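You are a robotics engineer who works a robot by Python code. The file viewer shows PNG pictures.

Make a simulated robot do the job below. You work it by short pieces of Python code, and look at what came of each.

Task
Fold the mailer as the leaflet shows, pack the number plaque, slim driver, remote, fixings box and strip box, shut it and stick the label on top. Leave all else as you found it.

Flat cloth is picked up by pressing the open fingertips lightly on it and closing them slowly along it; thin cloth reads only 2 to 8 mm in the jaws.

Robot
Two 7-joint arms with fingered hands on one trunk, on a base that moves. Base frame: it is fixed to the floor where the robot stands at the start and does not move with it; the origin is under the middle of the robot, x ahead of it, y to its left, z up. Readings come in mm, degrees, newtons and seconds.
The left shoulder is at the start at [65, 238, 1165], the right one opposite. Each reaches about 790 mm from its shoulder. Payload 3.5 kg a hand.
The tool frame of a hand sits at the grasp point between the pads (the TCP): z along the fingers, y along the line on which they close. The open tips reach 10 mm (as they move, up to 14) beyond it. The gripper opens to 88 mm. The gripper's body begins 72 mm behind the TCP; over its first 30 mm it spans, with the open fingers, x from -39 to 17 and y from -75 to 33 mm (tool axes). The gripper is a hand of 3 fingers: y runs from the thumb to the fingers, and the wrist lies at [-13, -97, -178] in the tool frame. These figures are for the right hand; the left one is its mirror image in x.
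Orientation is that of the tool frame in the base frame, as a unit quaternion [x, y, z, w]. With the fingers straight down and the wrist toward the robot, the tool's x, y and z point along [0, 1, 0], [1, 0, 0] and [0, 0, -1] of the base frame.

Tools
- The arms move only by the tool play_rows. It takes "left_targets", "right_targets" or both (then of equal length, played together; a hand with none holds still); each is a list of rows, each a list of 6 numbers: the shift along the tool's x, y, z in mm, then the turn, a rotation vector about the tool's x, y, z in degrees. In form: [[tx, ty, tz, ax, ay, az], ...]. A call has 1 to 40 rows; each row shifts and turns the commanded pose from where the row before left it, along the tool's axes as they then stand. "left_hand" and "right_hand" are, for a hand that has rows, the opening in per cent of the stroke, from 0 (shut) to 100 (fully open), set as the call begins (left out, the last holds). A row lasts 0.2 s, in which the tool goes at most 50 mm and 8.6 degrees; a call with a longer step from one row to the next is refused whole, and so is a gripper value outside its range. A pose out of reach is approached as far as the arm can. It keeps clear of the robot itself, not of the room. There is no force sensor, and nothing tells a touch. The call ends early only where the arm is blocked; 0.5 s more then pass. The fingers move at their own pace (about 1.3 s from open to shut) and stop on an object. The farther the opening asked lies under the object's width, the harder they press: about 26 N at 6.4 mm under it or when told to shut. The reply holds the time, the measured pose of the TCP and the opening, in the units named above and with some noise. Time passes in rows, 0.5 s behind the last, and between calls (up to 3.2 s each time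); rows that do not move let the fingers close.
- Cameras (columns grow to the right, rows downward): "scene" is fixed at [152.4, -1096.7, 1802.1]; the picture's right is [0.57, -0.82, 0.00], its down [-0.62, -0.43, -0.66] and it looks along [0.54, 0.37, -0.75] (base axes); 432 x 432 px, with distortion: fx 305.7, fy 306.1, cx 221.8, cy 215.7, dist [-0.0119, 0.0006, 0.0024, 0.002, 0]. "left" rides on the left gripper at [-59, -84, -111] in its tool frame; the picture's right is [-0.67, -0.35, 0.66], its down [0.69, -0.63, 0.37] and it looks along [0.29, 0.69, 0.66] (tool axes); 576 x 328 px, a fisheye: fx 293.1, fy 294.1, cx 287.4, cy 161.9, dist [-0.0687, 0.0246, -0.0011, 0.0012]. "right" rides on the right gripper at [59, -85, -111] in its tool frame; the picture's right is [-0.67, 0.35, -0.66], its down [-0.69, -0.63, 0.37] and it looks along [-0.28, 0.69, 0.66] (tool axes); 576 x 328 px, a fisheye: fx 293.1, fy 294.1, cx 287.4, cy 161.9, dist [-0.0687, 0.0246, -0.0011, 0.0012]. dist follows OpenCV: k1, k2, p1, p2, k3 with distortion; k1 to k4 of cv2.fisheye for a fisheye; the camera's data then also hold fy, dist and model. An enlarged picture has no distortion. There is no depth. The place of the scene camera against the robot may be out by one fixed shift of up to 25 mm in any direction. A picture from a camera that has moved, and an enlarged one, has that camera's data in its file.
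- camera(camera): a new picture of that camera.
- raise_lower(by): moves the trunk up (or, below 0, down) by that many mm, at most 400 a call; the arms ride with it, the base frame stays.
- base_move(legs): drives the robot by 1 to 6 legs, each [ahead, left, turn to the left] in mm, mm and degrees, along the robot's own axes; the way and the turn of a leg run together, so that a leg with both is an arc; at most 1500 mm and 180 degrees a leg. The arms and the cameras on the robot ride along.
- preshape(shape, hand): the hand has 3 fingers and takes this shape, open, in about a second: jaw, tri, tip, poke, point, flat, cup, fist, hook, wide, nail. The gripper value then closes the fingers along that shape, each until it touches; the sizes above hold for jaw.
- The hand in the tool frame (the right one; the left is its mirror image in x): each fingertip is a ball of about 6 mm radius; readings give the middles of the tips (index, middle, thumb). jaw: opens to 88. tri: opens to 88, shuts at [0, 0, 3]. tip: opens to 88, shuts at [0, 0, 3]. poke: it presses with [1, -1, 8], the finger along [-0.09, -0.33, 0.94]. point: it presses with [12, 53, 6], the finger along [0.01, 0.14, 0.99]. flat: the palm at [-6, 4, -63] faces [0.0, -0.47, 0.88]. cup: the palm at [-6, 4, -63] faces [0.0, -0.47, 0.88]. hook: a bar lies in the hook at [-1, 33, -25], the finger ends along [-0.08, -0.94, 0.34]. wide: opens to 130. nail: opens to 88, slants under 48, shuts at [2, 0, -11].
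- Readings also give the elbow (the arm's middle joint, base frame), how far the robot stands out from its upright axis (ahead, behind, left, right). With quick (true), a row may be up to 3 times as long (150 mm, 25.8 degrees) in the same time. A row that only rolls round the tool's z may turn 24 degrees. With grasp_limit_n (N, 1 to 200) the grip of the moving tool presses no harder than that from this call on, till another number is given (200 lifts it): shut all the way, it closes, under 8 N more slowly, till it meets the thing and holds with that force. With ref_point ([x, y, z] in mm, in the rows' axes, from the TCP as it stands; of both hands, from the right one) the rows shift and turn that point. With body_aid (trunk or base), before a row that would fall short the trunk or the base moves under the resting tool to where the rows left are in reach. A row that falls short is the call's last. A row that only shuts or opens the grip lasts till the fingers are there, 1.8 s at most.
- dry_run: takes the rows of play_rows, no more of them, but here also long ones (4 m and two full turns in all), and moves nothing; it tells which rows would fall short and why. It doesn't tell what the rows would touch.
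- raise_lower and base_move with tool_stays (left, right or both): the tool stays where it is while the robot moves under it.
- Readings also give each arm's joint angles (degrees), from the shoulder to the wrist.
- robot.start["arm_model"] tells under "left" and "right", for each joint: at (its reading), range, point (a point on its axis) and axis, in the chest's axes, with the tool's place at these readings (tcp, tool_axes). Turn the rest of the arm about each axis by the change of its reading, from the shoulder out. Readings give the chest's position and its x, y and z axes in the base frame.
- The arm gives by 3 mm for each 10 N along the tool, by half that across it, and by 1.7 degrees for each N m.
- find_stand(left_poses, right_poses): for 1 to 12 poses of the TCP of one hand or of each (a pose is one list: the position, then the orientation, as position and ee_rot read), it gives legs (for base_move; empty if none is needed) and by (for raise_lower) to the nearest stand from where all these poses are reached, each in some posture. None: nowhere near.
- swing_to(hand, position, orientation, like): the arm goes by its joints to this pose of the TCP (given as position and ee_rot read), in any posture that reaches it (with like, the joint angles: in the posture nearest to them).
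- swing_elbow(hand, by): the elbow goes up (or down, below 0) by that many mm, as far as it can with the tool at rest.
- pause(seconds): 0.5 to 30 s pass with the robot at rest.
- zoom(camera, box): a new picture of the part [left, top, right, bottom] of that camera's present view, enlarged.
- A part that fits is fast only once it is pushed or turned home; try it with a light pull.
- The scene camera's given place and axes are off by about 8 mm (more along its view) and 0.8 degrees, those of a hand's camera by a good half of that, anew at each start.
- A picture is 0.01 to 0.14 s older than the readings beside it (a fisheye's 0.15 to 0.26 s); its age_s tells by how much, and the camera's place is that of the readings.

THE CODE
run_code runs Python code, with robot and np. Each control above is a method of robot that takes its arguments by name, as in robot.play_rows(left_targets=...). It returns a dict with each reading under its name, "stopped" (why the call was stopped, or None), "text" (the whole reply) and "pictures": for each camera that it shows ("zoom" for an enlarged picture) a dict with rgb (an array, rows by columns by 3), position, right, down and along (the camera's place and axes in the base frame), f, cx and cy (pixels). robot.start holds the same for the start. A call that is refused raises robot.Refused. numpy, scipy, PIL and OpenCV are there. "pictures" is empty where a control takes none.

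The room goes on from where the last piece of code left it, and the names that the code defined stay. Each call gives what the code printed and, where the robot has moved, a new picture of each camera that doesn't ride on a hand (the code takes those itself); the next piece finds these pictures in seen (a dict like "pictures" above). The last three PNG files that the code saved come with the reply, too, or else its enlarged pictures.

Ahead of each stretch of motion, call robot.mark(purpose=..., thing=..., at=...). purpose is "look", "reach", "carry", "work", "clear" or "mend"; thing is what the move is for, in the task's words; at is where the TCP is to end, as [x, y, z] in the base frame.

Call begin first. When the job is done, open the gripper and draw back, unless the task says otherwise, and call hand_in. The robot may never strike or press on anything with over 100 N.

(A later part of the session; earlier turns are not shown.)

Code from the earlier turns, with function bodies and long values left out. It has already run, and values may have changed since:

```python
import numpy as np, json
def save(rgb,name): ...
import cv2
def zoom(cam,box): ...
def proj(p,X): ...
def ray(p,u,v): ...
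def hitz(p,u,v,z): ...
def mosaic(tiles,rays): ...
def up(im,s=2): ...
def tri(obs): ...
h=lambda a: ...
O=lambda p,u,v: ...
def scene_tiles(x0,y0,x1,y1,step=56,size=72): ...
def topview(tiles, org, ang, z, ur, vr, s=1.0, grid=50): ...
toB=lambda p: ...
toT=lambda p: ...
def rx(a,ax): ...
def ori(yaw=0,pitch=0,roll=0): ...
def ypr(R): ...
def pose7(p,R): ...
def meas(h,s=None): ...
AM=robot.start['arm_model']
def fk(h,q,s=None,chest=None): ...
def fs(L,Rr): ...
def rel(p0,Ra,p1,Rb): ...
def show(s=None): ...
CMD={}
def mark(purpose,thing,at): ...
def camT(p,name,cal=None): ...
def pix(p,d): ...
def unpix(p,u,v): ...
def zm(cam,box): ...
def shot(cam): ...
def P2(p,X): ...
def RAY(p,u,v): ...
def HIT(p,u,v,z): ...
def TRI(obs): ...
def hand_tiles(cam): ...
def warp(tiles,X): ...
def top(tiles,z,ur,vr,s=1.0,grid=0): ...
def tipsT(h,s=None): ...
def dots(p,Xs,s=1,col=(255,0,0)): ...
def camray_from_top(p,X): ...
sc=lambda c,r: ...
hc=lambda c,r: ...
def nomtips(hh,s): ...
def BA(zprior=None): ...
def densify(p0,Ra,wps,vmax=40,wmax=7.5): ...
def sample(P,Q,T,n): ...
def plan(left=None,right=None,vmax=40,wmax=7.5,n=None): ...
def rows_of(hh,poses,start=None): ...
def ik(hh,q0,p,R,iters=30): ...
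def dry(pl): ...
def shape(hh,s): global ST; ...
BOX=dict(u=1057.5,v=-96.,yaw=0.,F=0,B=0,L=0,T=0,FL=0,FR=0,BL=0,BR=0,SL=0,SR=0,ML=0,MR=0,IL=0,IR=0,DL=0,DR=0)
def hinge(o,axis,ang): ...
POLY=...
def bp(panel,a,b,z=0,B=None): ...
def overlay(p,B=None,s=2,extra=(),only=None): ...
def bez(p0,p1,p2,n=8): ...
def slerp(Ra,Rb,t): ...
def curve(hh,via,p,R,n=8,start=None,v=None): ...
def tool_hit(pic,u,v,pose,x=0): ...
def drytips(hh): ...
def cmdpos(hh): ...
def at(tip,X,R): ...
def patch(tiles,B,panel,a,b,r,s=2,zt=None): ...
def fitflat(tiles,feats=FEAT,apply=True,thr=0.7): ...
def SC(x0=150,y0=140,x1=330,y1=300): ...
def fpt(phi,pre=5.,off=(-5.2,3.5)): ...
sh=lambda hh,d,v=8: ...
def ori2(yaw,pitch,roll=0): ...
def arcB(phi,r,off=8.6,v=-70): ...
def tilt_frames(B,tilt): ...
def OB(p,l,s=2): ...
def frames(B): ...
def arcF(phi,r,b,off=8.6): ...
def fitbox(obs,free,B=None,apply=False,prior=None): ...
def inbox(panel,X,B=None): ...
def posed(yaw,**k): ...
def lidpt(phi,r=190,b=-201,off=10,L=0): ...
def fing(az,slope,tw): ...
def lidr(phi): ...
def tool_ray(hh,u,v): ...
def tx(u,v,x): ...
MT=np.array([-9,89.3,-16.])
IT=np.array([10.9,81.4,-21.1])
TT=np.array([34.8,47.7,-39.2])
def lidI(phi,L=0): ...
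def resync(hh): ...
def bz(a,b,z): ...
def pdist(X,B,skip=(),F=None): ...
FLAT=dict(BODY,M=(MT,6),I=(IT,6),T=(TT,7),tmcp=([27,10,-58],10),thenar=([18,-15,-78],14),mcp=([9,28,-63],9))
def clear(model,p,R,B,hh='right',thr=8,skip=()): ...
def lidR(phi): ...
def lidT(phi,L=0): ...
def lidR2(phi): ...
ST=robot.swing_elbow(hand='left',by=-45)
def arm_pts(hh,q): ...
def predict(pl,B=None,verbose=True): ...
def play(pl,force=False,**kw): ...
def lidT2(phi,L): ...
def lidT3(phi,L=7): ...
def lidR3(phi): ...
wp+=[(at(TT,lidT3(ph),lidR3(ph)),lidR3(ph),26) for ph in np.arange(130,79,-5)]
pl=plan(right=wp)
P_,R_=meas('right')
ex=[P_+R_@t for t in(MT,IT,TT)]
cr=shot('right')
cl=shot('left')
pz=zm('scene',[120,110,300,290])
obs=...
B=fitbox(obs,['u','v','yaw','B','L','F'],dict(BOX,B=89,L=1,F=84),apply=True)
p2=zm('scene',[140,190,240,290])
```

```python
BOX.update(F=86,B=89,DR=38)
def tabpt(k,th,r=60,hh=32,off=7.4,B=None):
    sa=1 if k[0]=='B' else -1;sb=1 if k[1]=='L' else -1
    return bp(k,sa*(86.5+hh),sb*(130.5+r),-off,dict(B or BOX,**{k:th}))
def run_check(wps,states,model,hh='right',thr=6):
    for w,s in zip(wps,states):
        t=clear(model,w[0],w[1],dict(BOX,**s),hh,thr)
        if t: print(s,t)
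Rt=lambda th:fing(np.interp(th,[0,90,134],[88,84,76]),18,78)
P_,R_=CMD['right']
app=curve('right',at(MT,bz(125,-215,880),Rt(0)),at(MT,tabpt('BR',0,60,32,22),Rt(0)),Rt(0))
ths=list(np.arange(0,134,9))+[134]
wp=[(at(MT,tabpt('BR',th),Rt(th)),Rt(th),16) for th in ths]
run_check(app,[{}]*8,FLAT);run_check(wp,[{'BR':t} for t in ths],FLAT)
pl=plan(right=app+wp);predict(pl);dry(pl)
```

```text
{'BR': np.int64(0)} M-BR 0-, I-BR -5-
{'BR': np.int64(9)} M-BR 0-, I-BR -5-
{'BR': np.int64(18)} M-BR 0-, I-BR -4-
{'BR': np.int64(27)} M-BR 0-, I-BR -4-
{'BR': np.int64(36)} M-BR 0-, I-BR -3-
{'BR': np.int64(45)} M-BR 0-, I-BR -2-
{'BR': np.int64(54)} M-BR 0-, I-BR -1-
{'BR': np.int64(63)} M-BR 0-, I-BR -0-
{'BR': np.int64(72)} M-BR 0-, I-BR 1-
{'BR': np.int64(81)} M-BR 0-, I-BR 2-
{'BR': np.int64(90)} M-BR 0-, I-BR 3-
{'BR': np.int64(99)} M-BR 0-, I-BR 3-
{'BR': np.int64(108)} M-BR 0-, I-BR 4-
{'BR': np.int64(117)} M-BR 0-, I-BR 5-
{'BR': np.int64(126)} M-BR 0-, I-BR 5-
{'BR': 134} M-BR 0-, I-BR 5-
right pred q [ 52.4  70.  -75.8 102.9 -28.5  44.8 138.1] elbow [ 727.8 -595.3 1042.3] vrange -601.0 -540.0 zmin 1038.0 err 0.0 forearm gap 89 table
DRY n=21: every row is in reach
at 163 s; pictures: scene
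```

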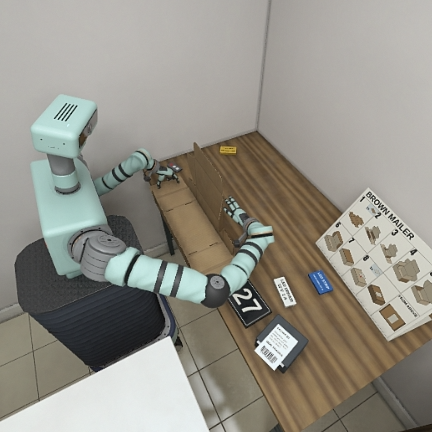

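```python
import inspect
print(POLY)
show()
s=shot('scene');save(overlay(s),'a.png')
```

```text
{'base': [(-86.5, -133.5), (86.5, -133.5), (86.5, 133.5), (-86.5, 133.5)], 'F': [(-86.5, -130.5), (-174.5, -130.5), (-174.5, 130.5), (-86.5, 130.5)], 'B': [(86.5, -130.5), (175, -130.5), (175, 130.5), (86.5, 130.5)], 'L': [(175, -122.5), (345, -122.5), (345, 122.5), (175, 122.5)], 'T': [(345, -118), (405, -118), (419, -112), (425, -98), (425, 98), (419, 112), (405, 118), (345, 118)], 'FL': [(-90, 130.5), (-90, 208.5), (-94, 212.5), (-157, 212.5), (-169, 188), (-173, 130.5)], 'BL': [(90, 130.5), (90, 208.5), (94, 212.5), (157, 212.5), (169, 188), (173, 130.5)], 'SL': [(-88, 133.5), (-88, 221.5), (88, 221.5), (88, 133.5)], 'ML': [(-84, 221.5), (-84, 228), (84, 228), (84, 221.5)], 'IL': [(-84, 228), (-81, 314.5), (81, 314.5), (84, 228)], 'DL': [(177, 122.5), (179, 134), (185, 149), (194, 162), (208, 175), (250, 201), (310.5, 201), (338, 122.5)], 'FR': [(-90, -130.5), (-90, -208.5), (-94, -212.5), (-157, -212.5), (-169, -188), (-173, -130.5)], 'BR': [(90, -130.5), (90, -208.5), (94, -212.5), (157, -212.5), (169, -188), (173, -130.5)], 'SR': [(-88, -133.5), (-88, -221.5), (88, -221.5), (88, -133.5)], 'MR': [(-84, -221.5), (-84, -228), (84, -228), (84, -221.5)], 'IR': [(-84, -228), (-81, -314.5), (81, -314.5), (84, -228)], 'DR': [(177, -122.5), (179, -134), (185, -149), (194, -162), (208, -175), (250, -201), (310.5, -201), (338, -122.5)]}
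left [919.6 172.  789.2] [-5.9  0.8  0.1] w 72.4 nail  err(meas-cmd) [-1.2 -1.6  6.2] [ 0.  -0.3  0.1] 
    elbow [571.4 251.9 832.9] q [6.6, 23.2, 3.6, 128.2, 54.0, -102.6, 39.8]
right [1046.6 -223.2  872.9] [82.7 30.   5.7] w 80.7 flat  err(meas-cmd) [-3.5 -0.5 -0.1] [ 0.2 -0.1  0.2] 
    elbow [ 801.3 -526.  1042. ] q [66.1, 54.7, -62.9, 75.4, -48.9, 61.5, 81.7]
t 157.3 base [ 496.2 -105.9] 0.1 chest [ 517.3 -111.8 1119. ] [-198.0, 257.0] [607.0, 262.0, 423.0, 487.0]
at 165 s; pictures: a.png
```

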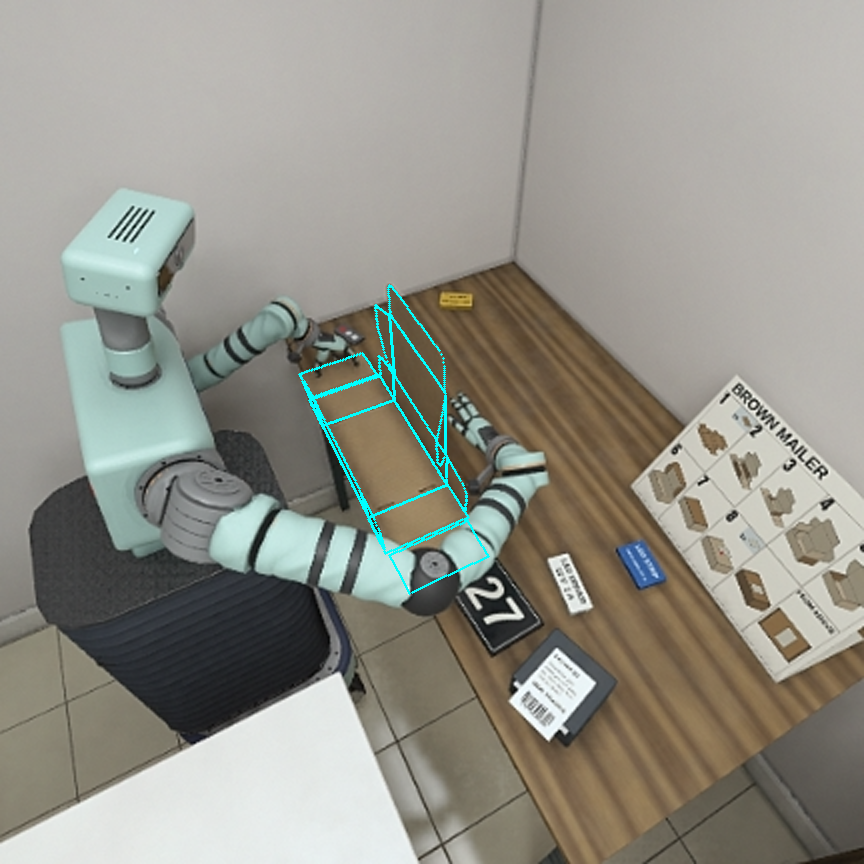

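```python
pl=plan(right=app)
mark('reach','back right corner tab of the mailer',app[-1][0])
play(pl,quiet=True)
mark('work','back right corner tab of the mailer',wp[-1][0])
pl=plan(right=[(w[0],w[1],14) for w in wp])
play(pl)
s=shot('scene');r=shot('right');l=shot('left')
B=dict(BOX,BR=134)
save(overlay(r,B),'a.png');save(overlay(l,B),'b.png');save(overlay(zm('scene',[130,130,300,300]),B),'c.png')
```

```text
right pred q [ 62.3  60.4 -79.9  60.5 -44.8  95.9 113.8] elbow [ 777.1 -554.7 1037.3] vrange -573.0 -540.0 zmin 1037.0 err 0.0 forearm gap 88 table
DRY n=10: every row is in reach
right pred q [ 52.1  69.9 -75.5 102.9 -28.9  44.9 138.5] elbow [ 727.3 -595.5 1041.5] vrange -602.0 -565.0 zmin 1041.0 err 0.0 forearm gap 89 table
DRY n=13: every row is in reach
left [919.7 171.9 789.5] [-6.1  0.9  0.2] w 72.1 nail  err(meas-cmd) [-1.1 -1.6  6.5] [ 0.1 -0.4 -0. ] 
    elbow [572.7 253.9 836.9] q [6.7, 23.3, 3.6, 128.1, 54.1, -102.4, 39.5]
right [ 861.5 -238.7  827.8] [38.7 -7.  69.5] w 0.2 flat  err(meas-cmd) [-5.1 -1.2  0.8] [-0.  -0.1  0. ] 
    elbow [ 724.4 -601.5 1046.1] q [51.7, 71.2, -75.4, 105.0, -28.4, 43.8, 138.5]
t 170.6 base [ 496.2 -105.9] 0.1 chest [ 517.3 -111.1 1119. ] [-198.0, 257.0] [479.0, 262.0, 424.0, 562.0]
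at 172 s; pictures: scene, a.png, b.png, c.png
```

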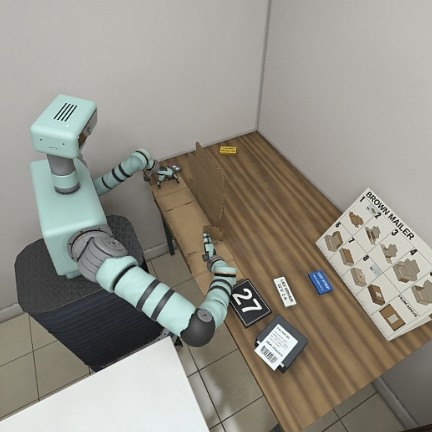

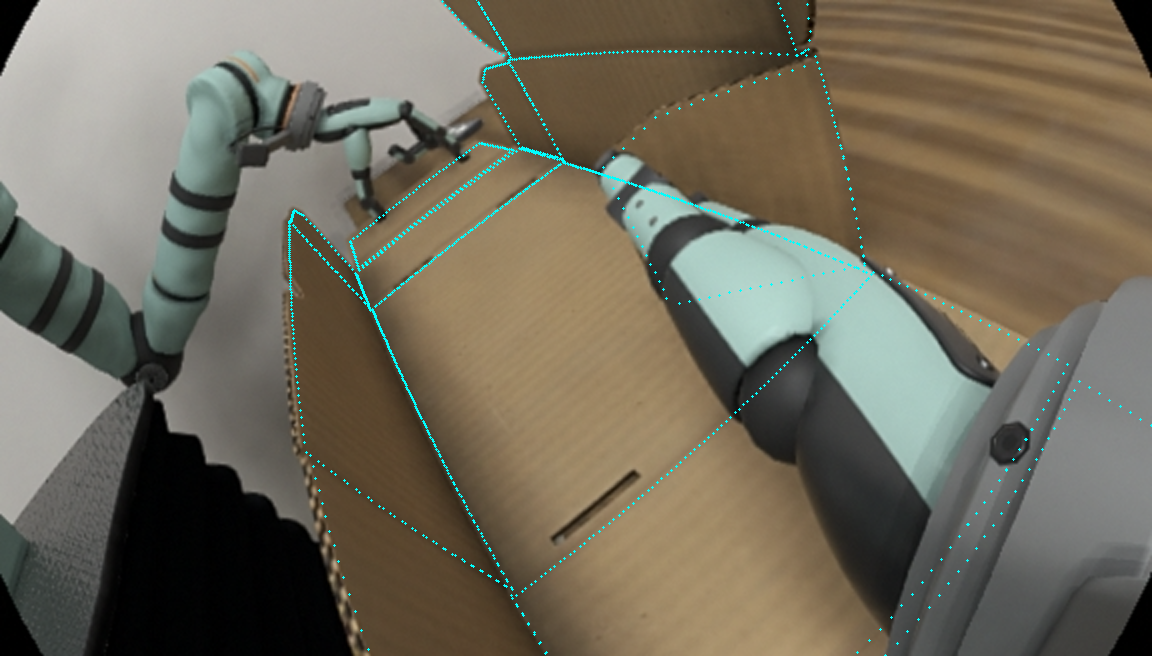

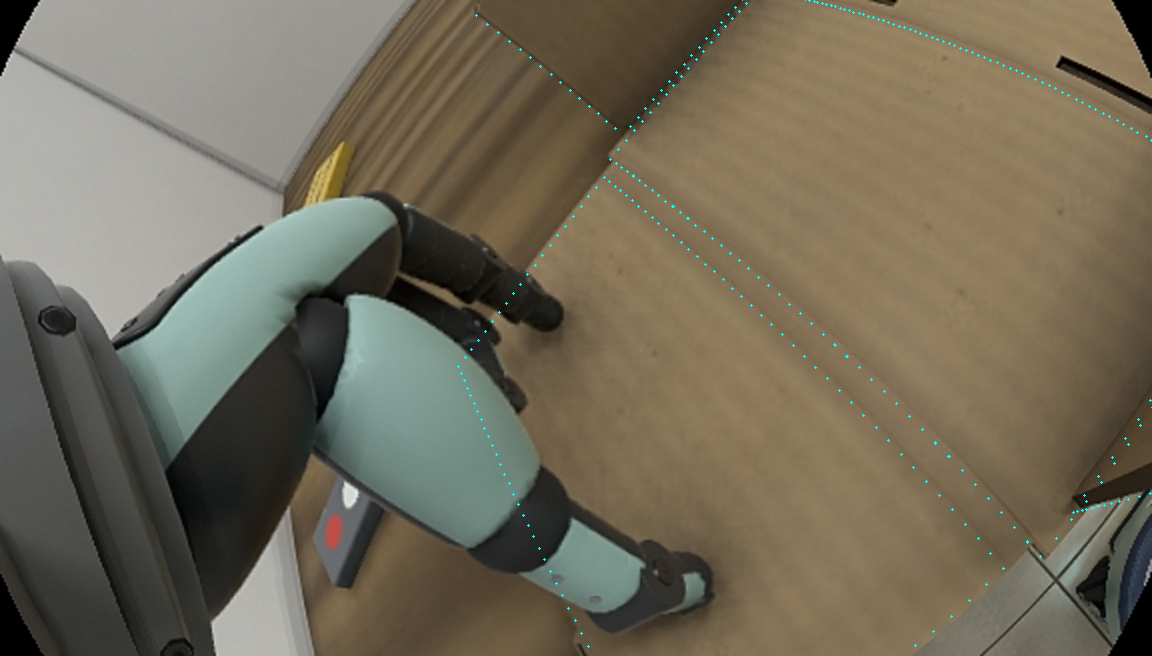

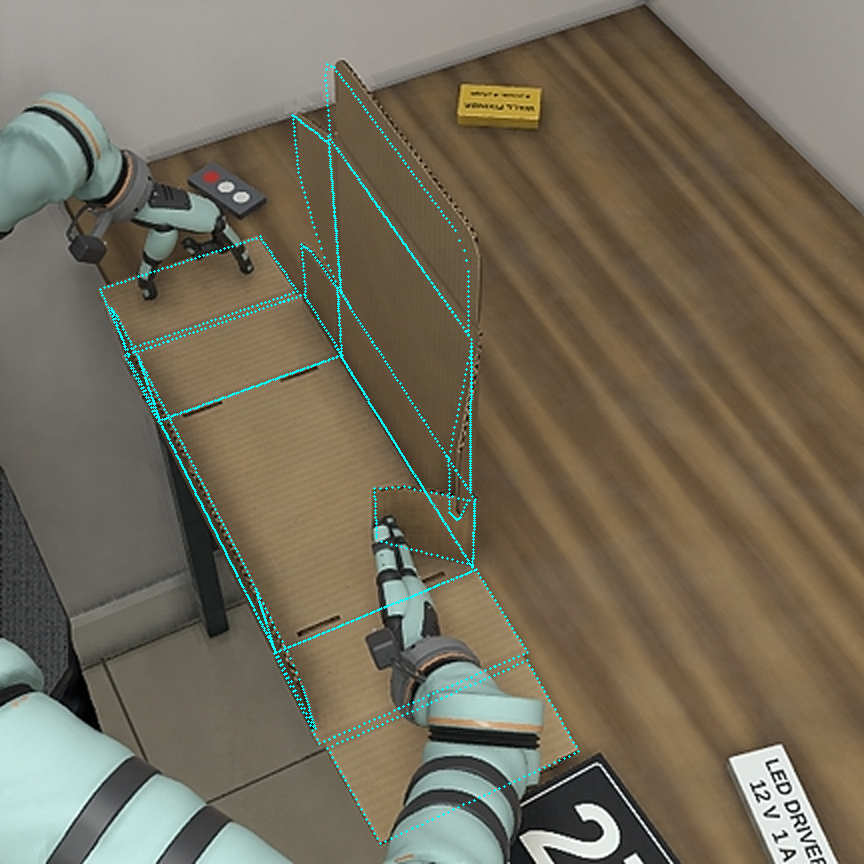

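```python
MT=np.array(MT,float);IT=np.array(IT,float)
Rf=lambda th:fing(np.interp(th,[0,90,134],[66,80,90]),18,78)
back=[(at(MT,tabpt('BR',th),Rt(th)),Rt(th)) for th in(120,105,90,78)]
R1=Rf(0)
X0=tabpt('FR',0,off=17)
print(X0,tabpt('BR',78))
rnd=curve('right',[at(MT,[870,-350,818],R1),at(MT,[785,-375,815],R1)],at(MT,X0,R1),R1,n=10,start=back[-1])
ths=[0,10,20,30,40,50,60,70,80,90,100,110,120,128,134]
wpf=[(at(MT,tabpt('FR',th),Rf(th)),Rf(th)) for th in ths]
run_check(rnd,[dict(BR=90)]*10,FLAT,thr=12)
print('--')
run_check(wpf,[dict(BR=90,FR=t) for t in ths],FLAT)
pl=plan(right=[w+(20,) for w in back]+rnd+[w+(14,) for w in wpf]);predict(pl);dry(pl)
print([np.round(w[0]+w[1]@MT) for w in rnd])
```

```text
[ 800.9 -290.6  811.2] [ 937.2 -252.4  813.5]
Traceback (most recent call last):
  File "code82", line 10, in <module>
    run_check(rnd,[dict(BR=90)]*10,FLAT,thr=12)
    ~~~~~~~~~^^^^^^^^^^^^^^^^^^^^^^^^^^^^^^^^^^
  File "code78", line 8, in run_check
    t=clear(model,w[0],w[1],dict(BOX,**s),hh,thr)
  File "code67", line 17, in clear
    b=pdist(X,B,skip,F);dd=b[0]-r-1.3
  File "code67", line 6, in pdist
    q=(np.linalg.inv(F[k])@np.r_[X,1])[:3]
                           ~~~~~^^^^^
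ValueError: all the input arrays must have same number of dimensions, but the array at index 0 has 2 dimension(s) and the array at index 1 has 1 dimension(s)
at 172 s; pictures: none, as the robot has not moved
```

```python
from math import comb
def bezn(P,n):
    P=np.array(P,float);k=len(P)-1
    return [sum(comb(k,j)*t**j*(1-t)**(k-j)*P[j] for j in range(k+1)) for t in np.linspace(0,1,n+1)[1:]]
def tipcurve(tip,start,vias,X,R,n=10,v=None):
    p0,Ra=start;tip=np.array(tip,float)
    out=[]
    for i,q in enumerate(bezn([p0+Ra@tip]+list(vias)+[X],n)):
        S=slerp(Ra,R,(i+1)/n);out.append((at(tip,q,S),S)+((v,) if v else ()))
    return out
rnd=tipcurve(MT,back[-1],[[880,-345,818],[780,-380,815]],X0,R1)
ths=[0,10,20,30,40,50,60,70,80,90,100,110,120,128,134]
wpf=[(at(MT,tabpt('FR',th),Rf(th)),Rf(th)) for th in ths]
run_check(rnd,[dict(BR=90)]*10,FLAT,thr=12)
print('--')
run_check(wpf,[dict(BR=90,FR=t) for t in ths],FLAT)
pl=plan(right=[w+(20,) for w in back]+rnd+[w+(14,) for w in wpf]);predict(pl);dry(pl)
print([np.round(w[0]+w[1]@MT) for w in rnd])
```

```text
{'BR': 90} M-FR 10-
--
{'BR': 90, 'FR': 0} M-FR 0-, I-FR 4-
{'BR': 90, 'FR': 10} M-FR 0-, I-FR 4-
{'BR': 90, 'FR': 20} M-FR 0-, I-FR 4-
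{'BR': 90, 'FR': 30} M-FR 0-, I-FR 4-
{'BR': 90, 'FR': 40} M-FR 0-, I-FR 4-
{'BR': 90, 'FR': 50} M-FR 0-, I-FR 4-
{'BR': 90, 'FR': 60} M-FR 0-, I-FR 4-
{'BR': 90, 'FR': 70} M-FR 0-, I-FR 3-
{'BR': 90, 'FR': 80} M-FR 0-, I-FR 3-
{'BR': 90, 'FR': 90} M-FR 0-, I-FR 2-
{'BR': 90, 'FR': 100} M-FR 0-, I-FR 2-
{'BR': 90, 'FR': 110} M-FR 0-, I-FR 1-
{'BR': 90, 'FR': 120} M-FR 0-, I-FR 1-
{'BR': 90, 'FR': 128} M-FR 0-, I-FR 0-
{'BR': 90, 'FR': 134} M-FR 0-, I-FR -0-
right pred q [ 55.4  73.4 -82.7 107.8 -34.3  55.  130.6] elbow [ 724.8 -601.4 1060.5] vrange -648.0 -599.0 zmin 1047.0 err 0.0 forearm gap 91 table
DRY n=19: every row is in reach
[array([ 919., -278.,  815.]), array([ 899., -301.,  815.]), array([ 879., -318.,  816.]), array([ 858., -332.,  816.]), array([ 840., -340.,  815.]), array([ 823., -342.,  815.]), array([ 810., -339.,  814.]), array([ 802., -330.,  813.]), array([ 798., -314.,  812.]), array([ 801., -291.,  811.])]
at 174 s; pictures: scene
```

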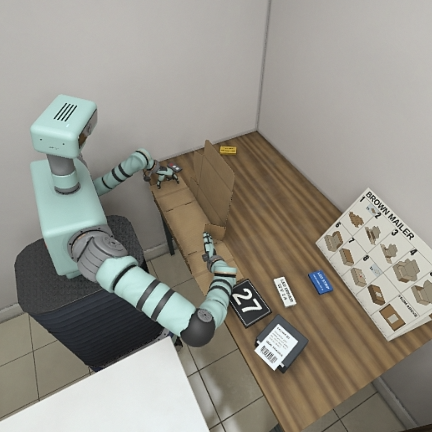

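```python
s=shot('scene');r=shot('right');l=shot('left')
B=dict(BOX,BR=134)
z=zm('scene',[130,130,300,300])
save(overlay(r,B),'a.png');save(overlay(l,B),'b.png');save(overlay(z,B),'c.png')
```

```text
at 176 s; pictures: a.png, b.png, c.png
```

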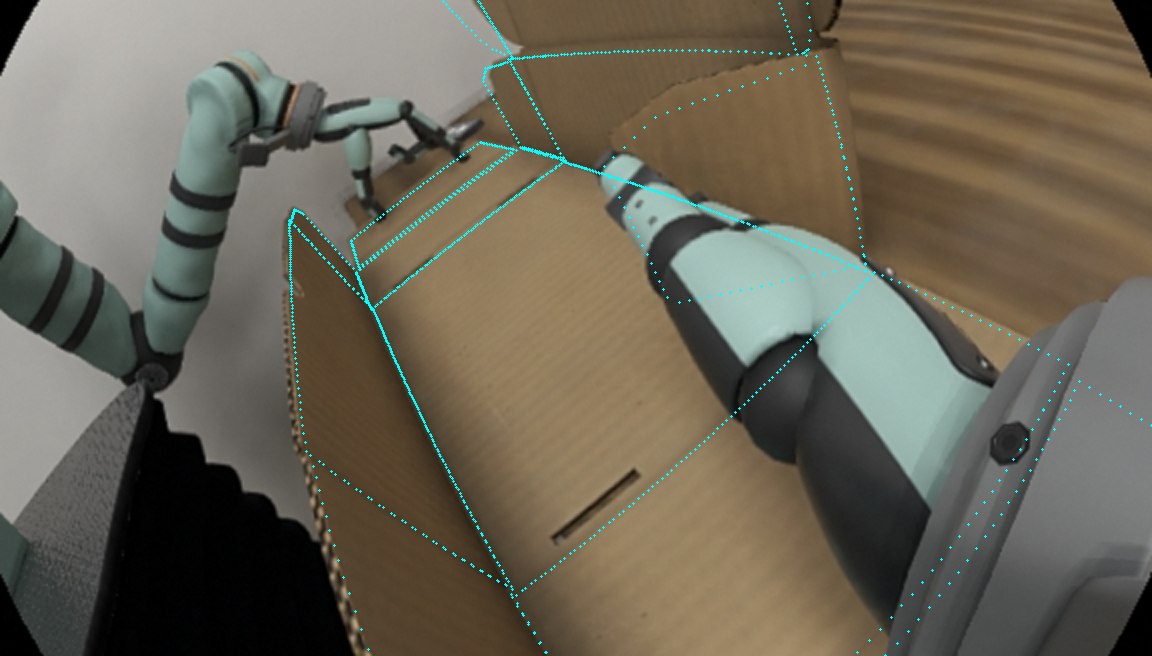

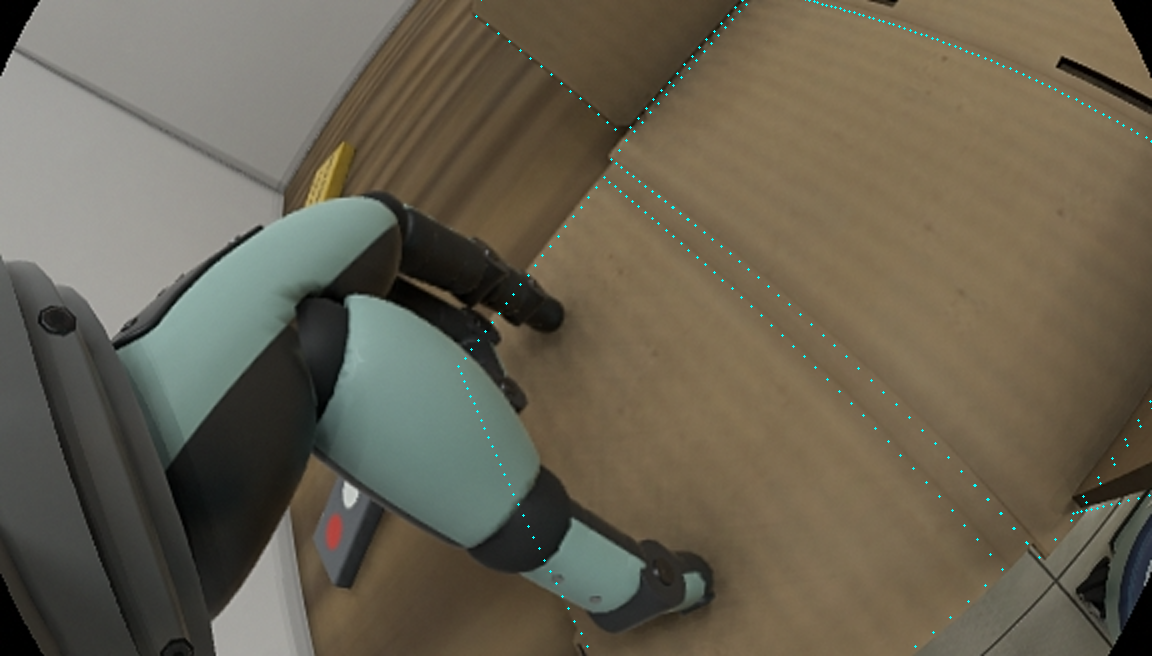

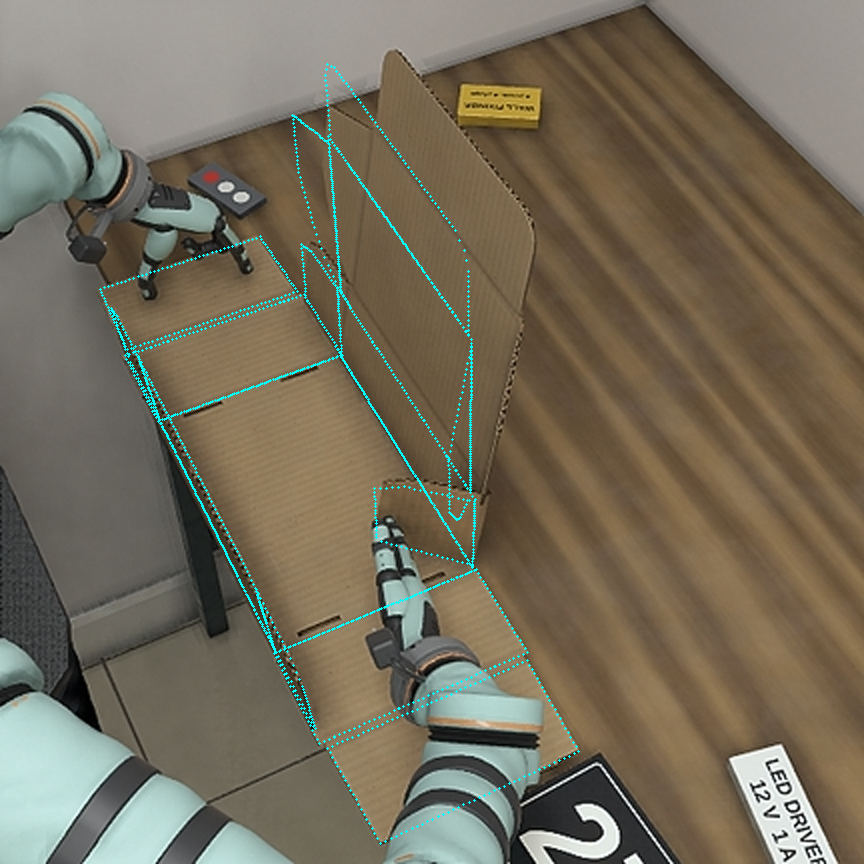

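```python
print(z['rgb'].shape)
for b in(77,79,81):
    B=dict(BOX,BR=134,B=b)
    print(b,[((P2(z,bp(k,a,bb,0,B))+.5)*2).round() for k,a,bb in(('L',345,122.5),('DL',310.5,201),('T',425,98),('BR',173,-130.5))])
B=dict(BOX,BR=134,B=79,L=0)
save(overlay(z,B),'c.png')
```

```text
(432, 432, 3)
77 [array([391., 123.]), array([345., 104.]), array([422.,  51.]), array([496., 495.])]
79 [array([381., 124.]), array([336., 105.]), array([408.,  52.]), array([492., 496.])]
81 [array([371., 126.]), array([328., 107.]), array([393.,  54.]), array([489., 497.])]
at 176 s; pictures: c.png
```

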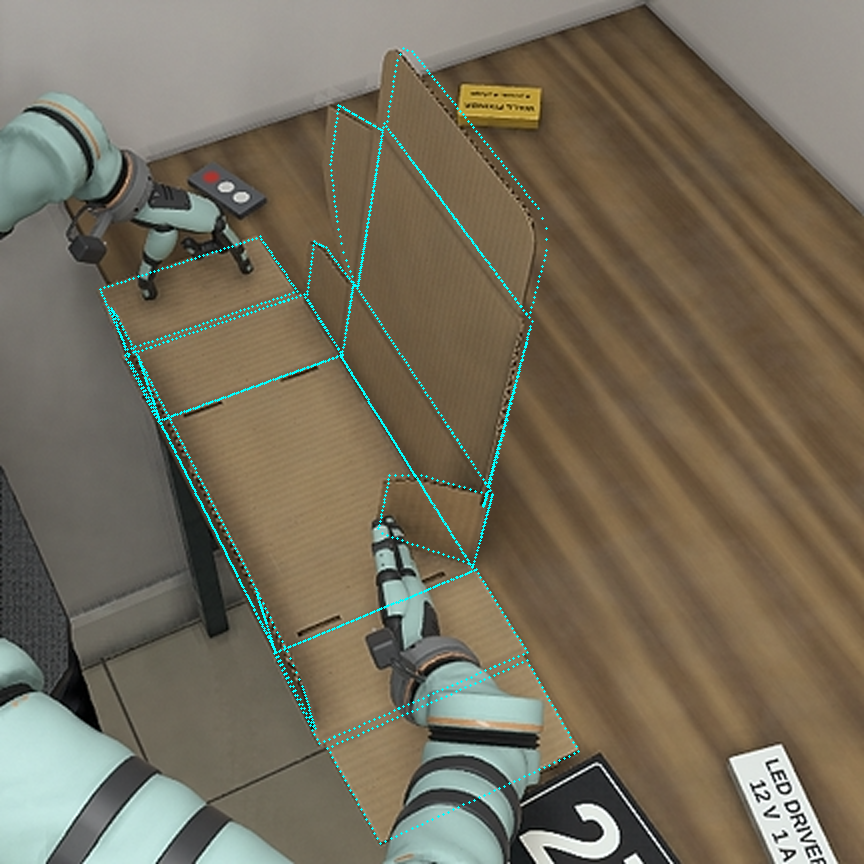

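```python
BOX.update(B=81,L=0)
Rf=lambda th:fing(np.interp(th,[0,90,134],[66,78,82]),20,78)
R1=Rf(0);X0=tabpt('FR',0,r=64,hh=20,off=17)
rnd=tipcurve(MT,back[-1],[[880,-350,818],[780,-385,808]],X0,R1)
wpf=[(at(MT,tabpt('FR',th,r=64,hh=20),Rf(th)),Rf(th)) for th in ths]
bk=[(at(MT,tabpt('FR',th,r=64,hh=h_),Rf(th)),Rf(th)) for th,h_ in((120,20),(105,22),(90,26),(76,34))]
run_check(rnd,[dict(BR=90)]*10,FLAT,thr=10)
run_check(wpf[::4],[dict(BR=90,FR=t) for t in ths[::4]],FLAT)
mark('reach','front right corner tab of the mailer',rnd[-1][0])
play(plan(right=[w+(20,) for w in back]+rnd),quiet=True)
mark('work','front right corner tab of the mailer',wpf[-1][0])
play(plan(right=[w+(14,) for w in wpf]+[wpf[-1]+(14,2)]+[w+(18,) for w in bk]))
s=shot('scene');r=shot('right');z=zm('scene',[130,130,300,300])
B=dict(BOX,BR=90,FR=90,B=86)
save(overlay(r,B),'a.png');save(overlay(z,B),'c.png')
```

```text
{'BR': 90} M-FR 10-
{'BR': 90, 'FR': 0} M-FR 0-, I-FR 4-
{'BR': 90, 'FR': 40} M-FR 0-, I-FR 3-
{'BR': 90, 'FR': 80} M-FR 0-, I-FR 2-
{'BR': 90, 'FR': 120} M-FR 0-, I-FR -1-
right pred q [ 24.7  94.2 -74.5 124.8  -4.3  37.7 102.9] elbow [ 611.3 -647.5 1111.5] vrange -648.0 -598.0 zmin 1047.0 err 0.0 forearm gap 91 table
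DRY n=10: every row is in reach
clock: 179.1
left_position: [896.8, -278.4, 791.1]
left_ee_rot: [0.884, 0.468, 0.006, 0.009]
left_gripper_width: 72.4
left_shape: nail
left_fingertips: [[0.1, 39.3, 4.2], [6.8, -3.1, -40.2], [-3.2, -48.1, 1.0]]
left_joint angles: [6.8, 23.4, 3.8, 128.4, 54.2, -102.4, 39.5]
left_elbow: [624.8, -46.8, 836.4]
right_position: [468.1, -647.5, 819.4]
right_ee_rot: [0.598, 0.571, 0.342, -0.447]
right_gripper_width: 0.2
right_shape: flat
right_fingertips: [[10.2, 81.3, -19.3], [-8.8, 88.6, -16.3], [33.8, 47.8, -39.8]]
right_joint angles: [25.4, 97.8, -75.0, 121.5, -8.8, 47.1, 101.0]
right_elbow: [233.
STOPPED stopped in row 10 (right hand): the arm was blocked; the commanded pose is now the measured one
left [922.5 175.2 791.1] [-6.2  1.2  0.1] w 72.4 nail  err(meas-cmd) [1.7 1.6 8.1] [ 0.  -0.7 -0.2] 
    elbow [573.6 252.  836.4] q [6.8, 23.4, 3.8, 128.4, 54.2, -102.4, 39.5]
right [ 717.3 -351.9  819.4] [31.  -8.3 68.2] w 0.2 flat  err(meas-cmd) [0. 0. 0.] [0. 0. 0.] 
    elbow [ 609.  -647.3 1129. ] q [25.4, 97.8, -75.0, 121.5, -8.8, 47.1, 101.0]
t 179.1 base [ 496.2 -105.9] 0.1 chest [ 517.8 -109.9 1119.7] [-198.0, 257.0] [475.0, 262.0, 425.0, 608.0]
Traceback (most recent call last):
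  File "code86", line 10, in <module>
    play(plan(right=[w+(20,) for w in back]+rnd),quiet=True)
    ~~~~^^^^^^^^^^^^^^^^^^^^^^^^^^^^^^^^^^^^^^^^^^^^^^^^^^^^
  File "code72", line 28, in play
    _play(pl,**kw)
    ~~~~~^^^^^^^^^
  File "code16", line 58, in play
    show();raise RuntimeError('stopped')
           ^^^^^^^^^^^^^^^^^^^^^^^^^^^^^
RuntimeError: stopped
at 179 s; pictures: scene
```

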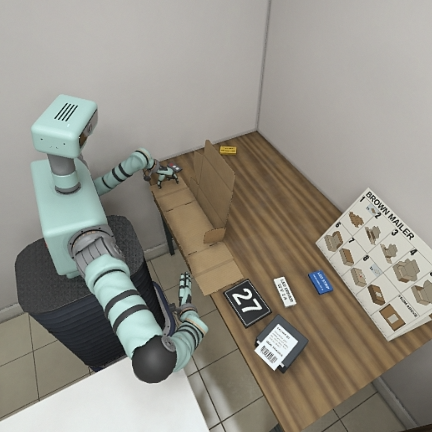

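```python
print(ST['text'][-900:])
P,Rr=fk('right',ST['right_joint angles']);print(P)
p,R=meas('right');print({k:np.round(p+R@np.array(t)) for k,(t,r_) in FLAT.items()})
print('goal',rnd[-1][0],ypr(rnd[-1][1]))
print(AM['right']['range'])
s=shot('scene');r=shot('right');z=zm('scene',[100,240,260,400])
save(dots(z,list(P[3:])+[p+R@np.array(FLAT['cam'][0])],2),'a.png');save(overlay(r,dict(BOX,BR=90)),'b.png');save(overlay(zm('scene',[130,130,300,300]),dict(BOX,BR=90)),'c.png')
```

```text
ingertips: [[0.1, 39.3, 4.2], [6.8, -3.1, -40.2], [-3.2, -48.1, 1.0]]
left_joint angles: [6.8, 23.4, 3.8, 128.4, 54.2, -102.4, 39.5]
left_elbow: [624.8, -46.8, 836.4]
right_position: [468.1, -647.5, 819.4]
right_ee_rot: [0.598, 0.571, 0.342, -0.447]
right_gripper_width: 0.2
right_shape: flat
right_fingertips: [[10.2, 81.3, -19.3], [-8.8, 88.6, -16.3], [33.8, 47.8, -39.8]]
right_joint angles: [25.4, 97.8, -75.0, 121.5, -8.8, 47.1, 101.0]
right_elbow: [233.8, -857.4, 1129.0]
right joints allow a turn about the tool's z of: [20.0, -320.0]
trunk travel left (down, up): [-198.0, 257.0]
robot x, y, heading: [388.4, -326.5, -27.9]
stands out: [475.0, 262.0, 425.0, 608.0]
chest position: [405.6, -340.1, 1119.7]
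chest axes: [[0.871, -0.4586, -0.1762], [0.466, 0.8848, 0.0009], [0.1555, -0.0829, 0.9844]]
stopped in row 10 (right hand): the arm was blocked; the commanded pose is now the measured one
[[ 554.7 -280.8 1114.3]
 [ 563.6 -347.7 1114.7]
 [ 572.6 -436.7 1127.1]
 [ 607.9 -646.4 1131.1]
 [ 652.2 -630.2 1047.5]
 [ 725.2 -541.6  890.6]
 [ 730.4 -491.   869.8]
 [ 713.8 -350.6  823.2]]
{'cam': array([ 696., -466.,  933.]), 'flange': array([ 734., -493.,  866.]), 'wrist': array([ 729., -543.,  887.]), 'palm': array([ 752., -430.,  852.]), 'M': array([ 802., -322.,  804.]), 'I': array([ 797., -323.,  825.]), 'T': array([ 776., -344.,  859.]), 'tmcp': array([ 754., -381.,  864.]), 'thenar': array([ 744., -413.,  867.]), 'mcp': array([ 773., -383.,  847.])}
goal [ 715.8 -320.5  815. ] [28.5 -8.6 68.4]
[[-66.0, 170.0], [-23.0, 147.0], [-147.0, 147.0], [2.0, 144.0], [-164.0, 164.0], [-164.0, 164.0], [-172.0, 172.0]]
at 182 s; pictures: a.png, b.png, c.png
```

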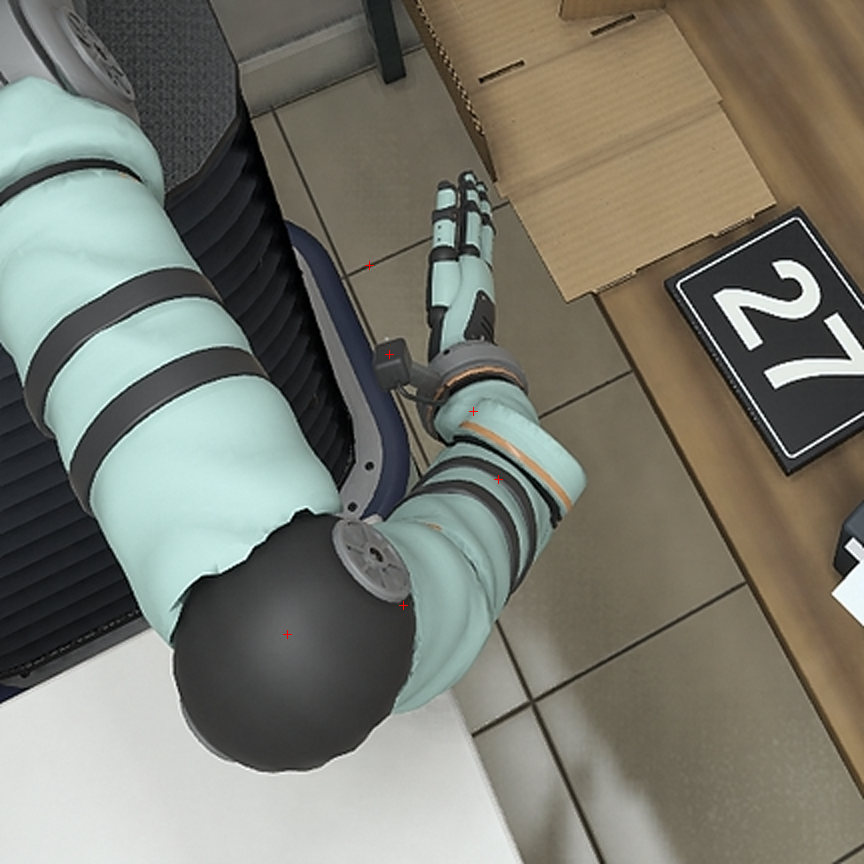

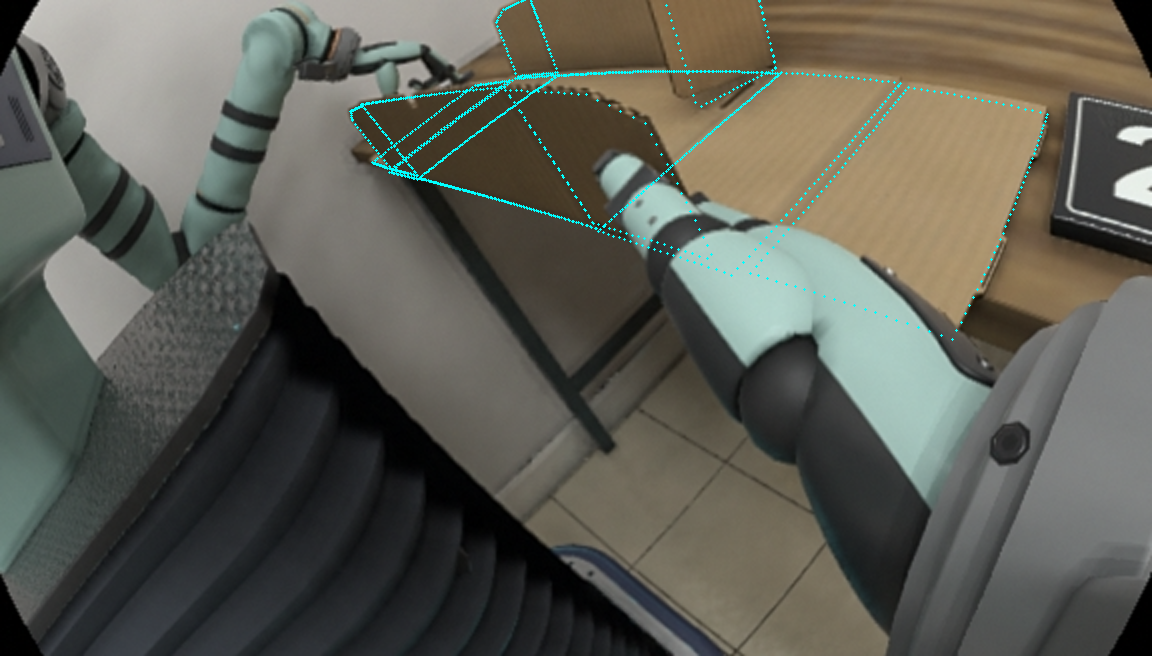

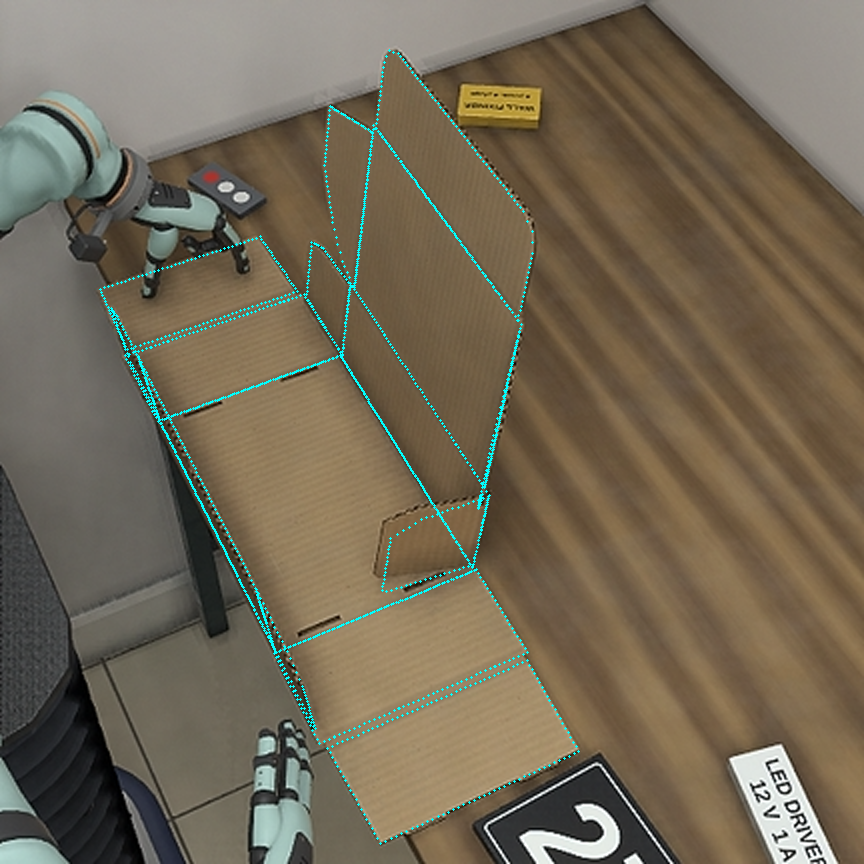

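```python
sp=robot.start['pictures'];print(sp.keys())
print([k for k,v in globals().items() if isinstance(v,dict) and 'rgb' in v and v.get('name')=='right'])
for k in('left','right'):
    if k in sp: save(up(sp[k]['rgb']),k+'.png')
save(up(s['rgb']),'a.png')
for zz in(700,750,800,900,1000,1100): print(zz,HIT(s,170,337,zz))
```

```text
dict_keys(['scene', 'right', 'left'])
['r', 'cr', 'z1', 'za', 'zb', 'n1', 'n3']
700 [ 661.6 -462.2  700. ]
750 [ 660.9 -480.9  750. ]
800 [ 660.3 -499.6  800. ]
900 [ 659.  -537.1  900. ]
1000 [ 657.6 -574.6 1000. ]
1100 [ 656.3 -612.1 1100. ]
at 182 s; pictures: left.png, right.png, a.png
```

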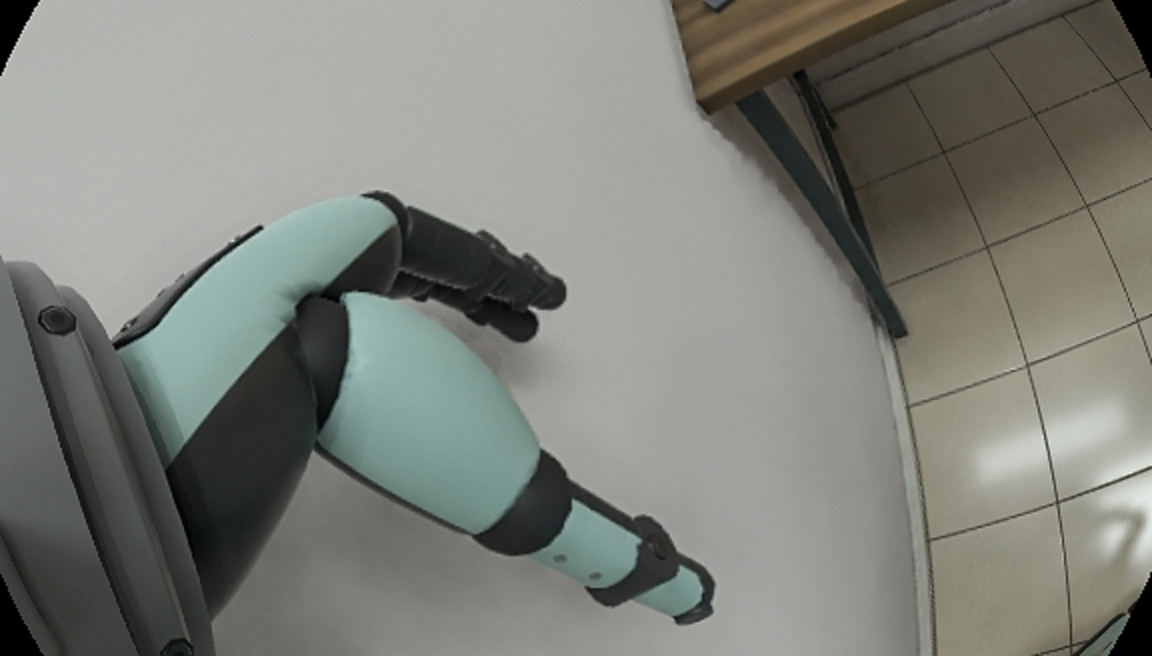

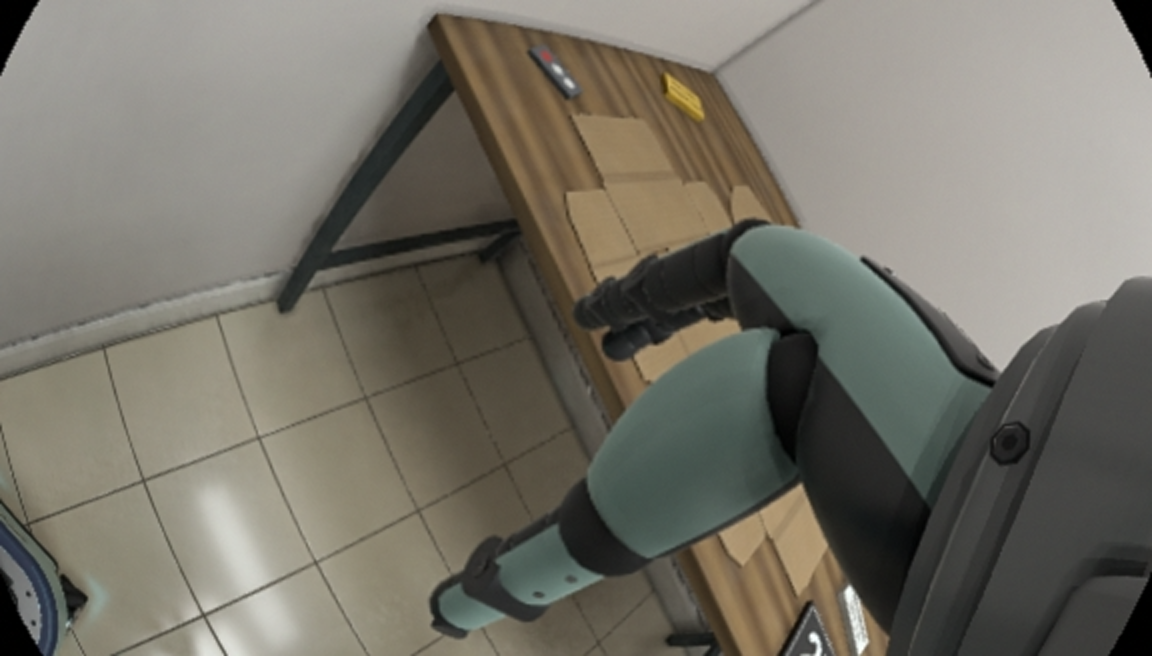

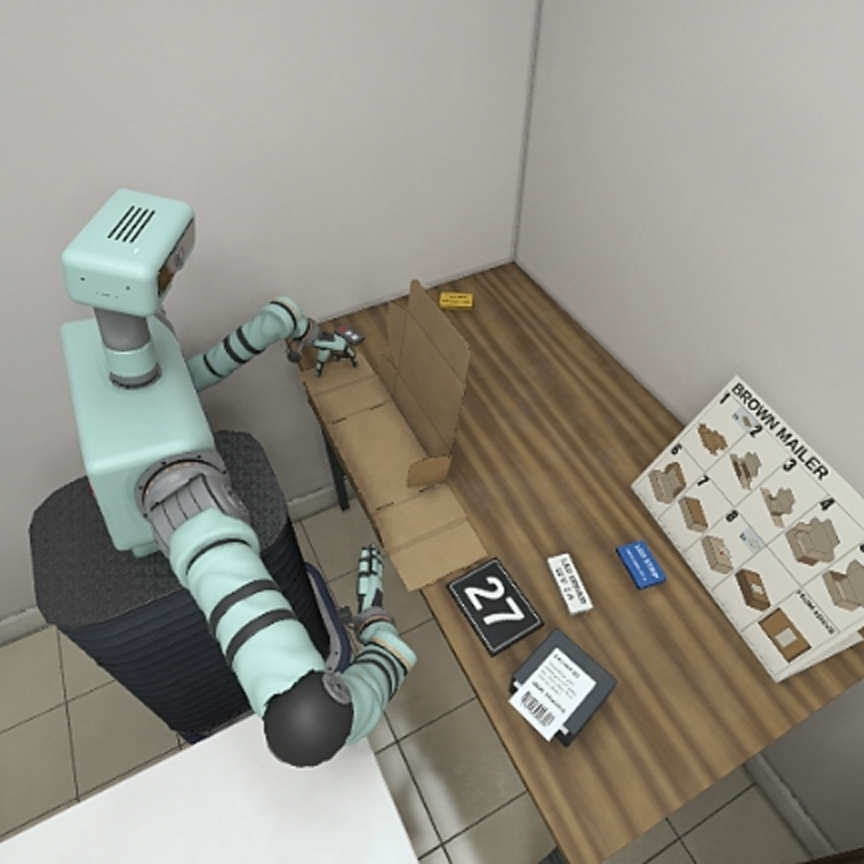

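```python
resync('right')
BOX.update(BR=100)
Rf=lambda th:fing(np.interp(th,[0,90,134],[84,84,82]),20,78)
R1=Rf(0);X0=tabpt('FR',0,r=64,hh=20,off=14)
wpf=[(at(MT,tabpt('FR',th,r=64,hh=20),Rf(th)),Rf(th)) for th in ths[:-1]+[131]]
bk=[(at(MT,tabpt('FR',th,r=64,hh=h_),Rf(th)),Rf(th)) for th,h_ in((120,20),(105,22),(90,26),(76,34))]
run_check(wpf[::2],[dict(FR=t) for t in ths[::2]],FLAT)
a0=[(at(MT,X0,R1),R1,12)]
pl=plan(right=a0);predict(pl)
q=ST['right_joint angles']
for p,R in pl['right']+wpf[:5]:
    q,_=ik('right',q,p,R);print(fk('right',q)[0][[3,5]].round().tolist())
```

```text
right meas [ 717.3 -351.9  819.4] dry [ 717.  -352.2  819.1]
{'FR': 0} M-FR 0-, I-FR 4-
{'FR': 20} M-FR 0-, I-FR 4-
{'FR': 40} M-FR 0-, I-FR 4-
{'FR': 60} M-FR 0-, I-FR 3-
{'FR': 80} M-FR 0-, I-FR 2-
{'FR': 100} M-FR 0-, I-FR 1-
{'FR': 120} M-FR 0-, I-FR -0-
{'FR': 134} M-FR 3-, I-FR 2-
right pred q [ 37.6  89.7 -77.7 113.3 -31.2  58.6 114.8] elbow [ 643.5 -639.4 1100.2] vrange -645.0 -639.0 zmin 1100.0 err 0.0 forearm gap 159 IR
[[620.0, -645.0, 1118.0], [751.0, -539.0, 885.0]]
[[631.0, -643.0, 1109.0], [772.0, -534.0, 884.0]]
[[644.0, -639.0, 1100.0], [794.0, -527.0, 883.0]]
[[646.0, -639.0, 1099.0], [800.0, -527.0, 883.0]]
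[[651.0, -637.0, 1096.0], [812.0, -527.0, 884.0]]
[[657.0, -635.0, 1092.0], [823.0, -526.0, 885.0]]
[[663.0, -633.0, 1089.0], [833.0, -522.0, 886.0]]
[[669.0, -630.0, 1085.0], [843.0, -517.0, 886.0]]
at 184 s; pictures: scene
```

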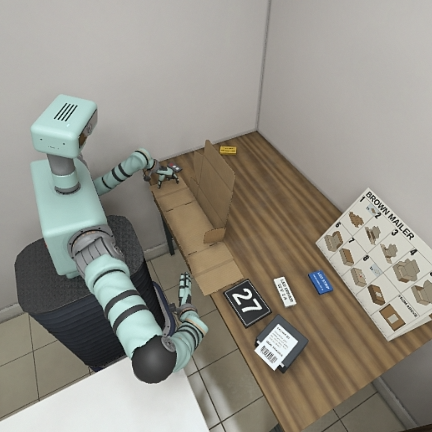

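```python
A=np.mean([shot('scene')['rgb'].astype(float) for _ in range(3)],0);B0=sp['scene']['rgb'].astype(float)
rat=cv2.GaussianBlur(A.mean(2),(0,0),1.2)/cv2.GaussianBlur(B0.mean(2),(0,0),1.2)
m=np.median(rat[20:100,20:200]);im=np.clip((rat/m-0.8)/0.3*255,0,255).astype(np.uint8)
save(up(np.dstack([im]*3)),'a.png');save(up(sp['scene']['rgb']),'b.png')
```

```text
at 187 s; pictures: a.png, b.png
```

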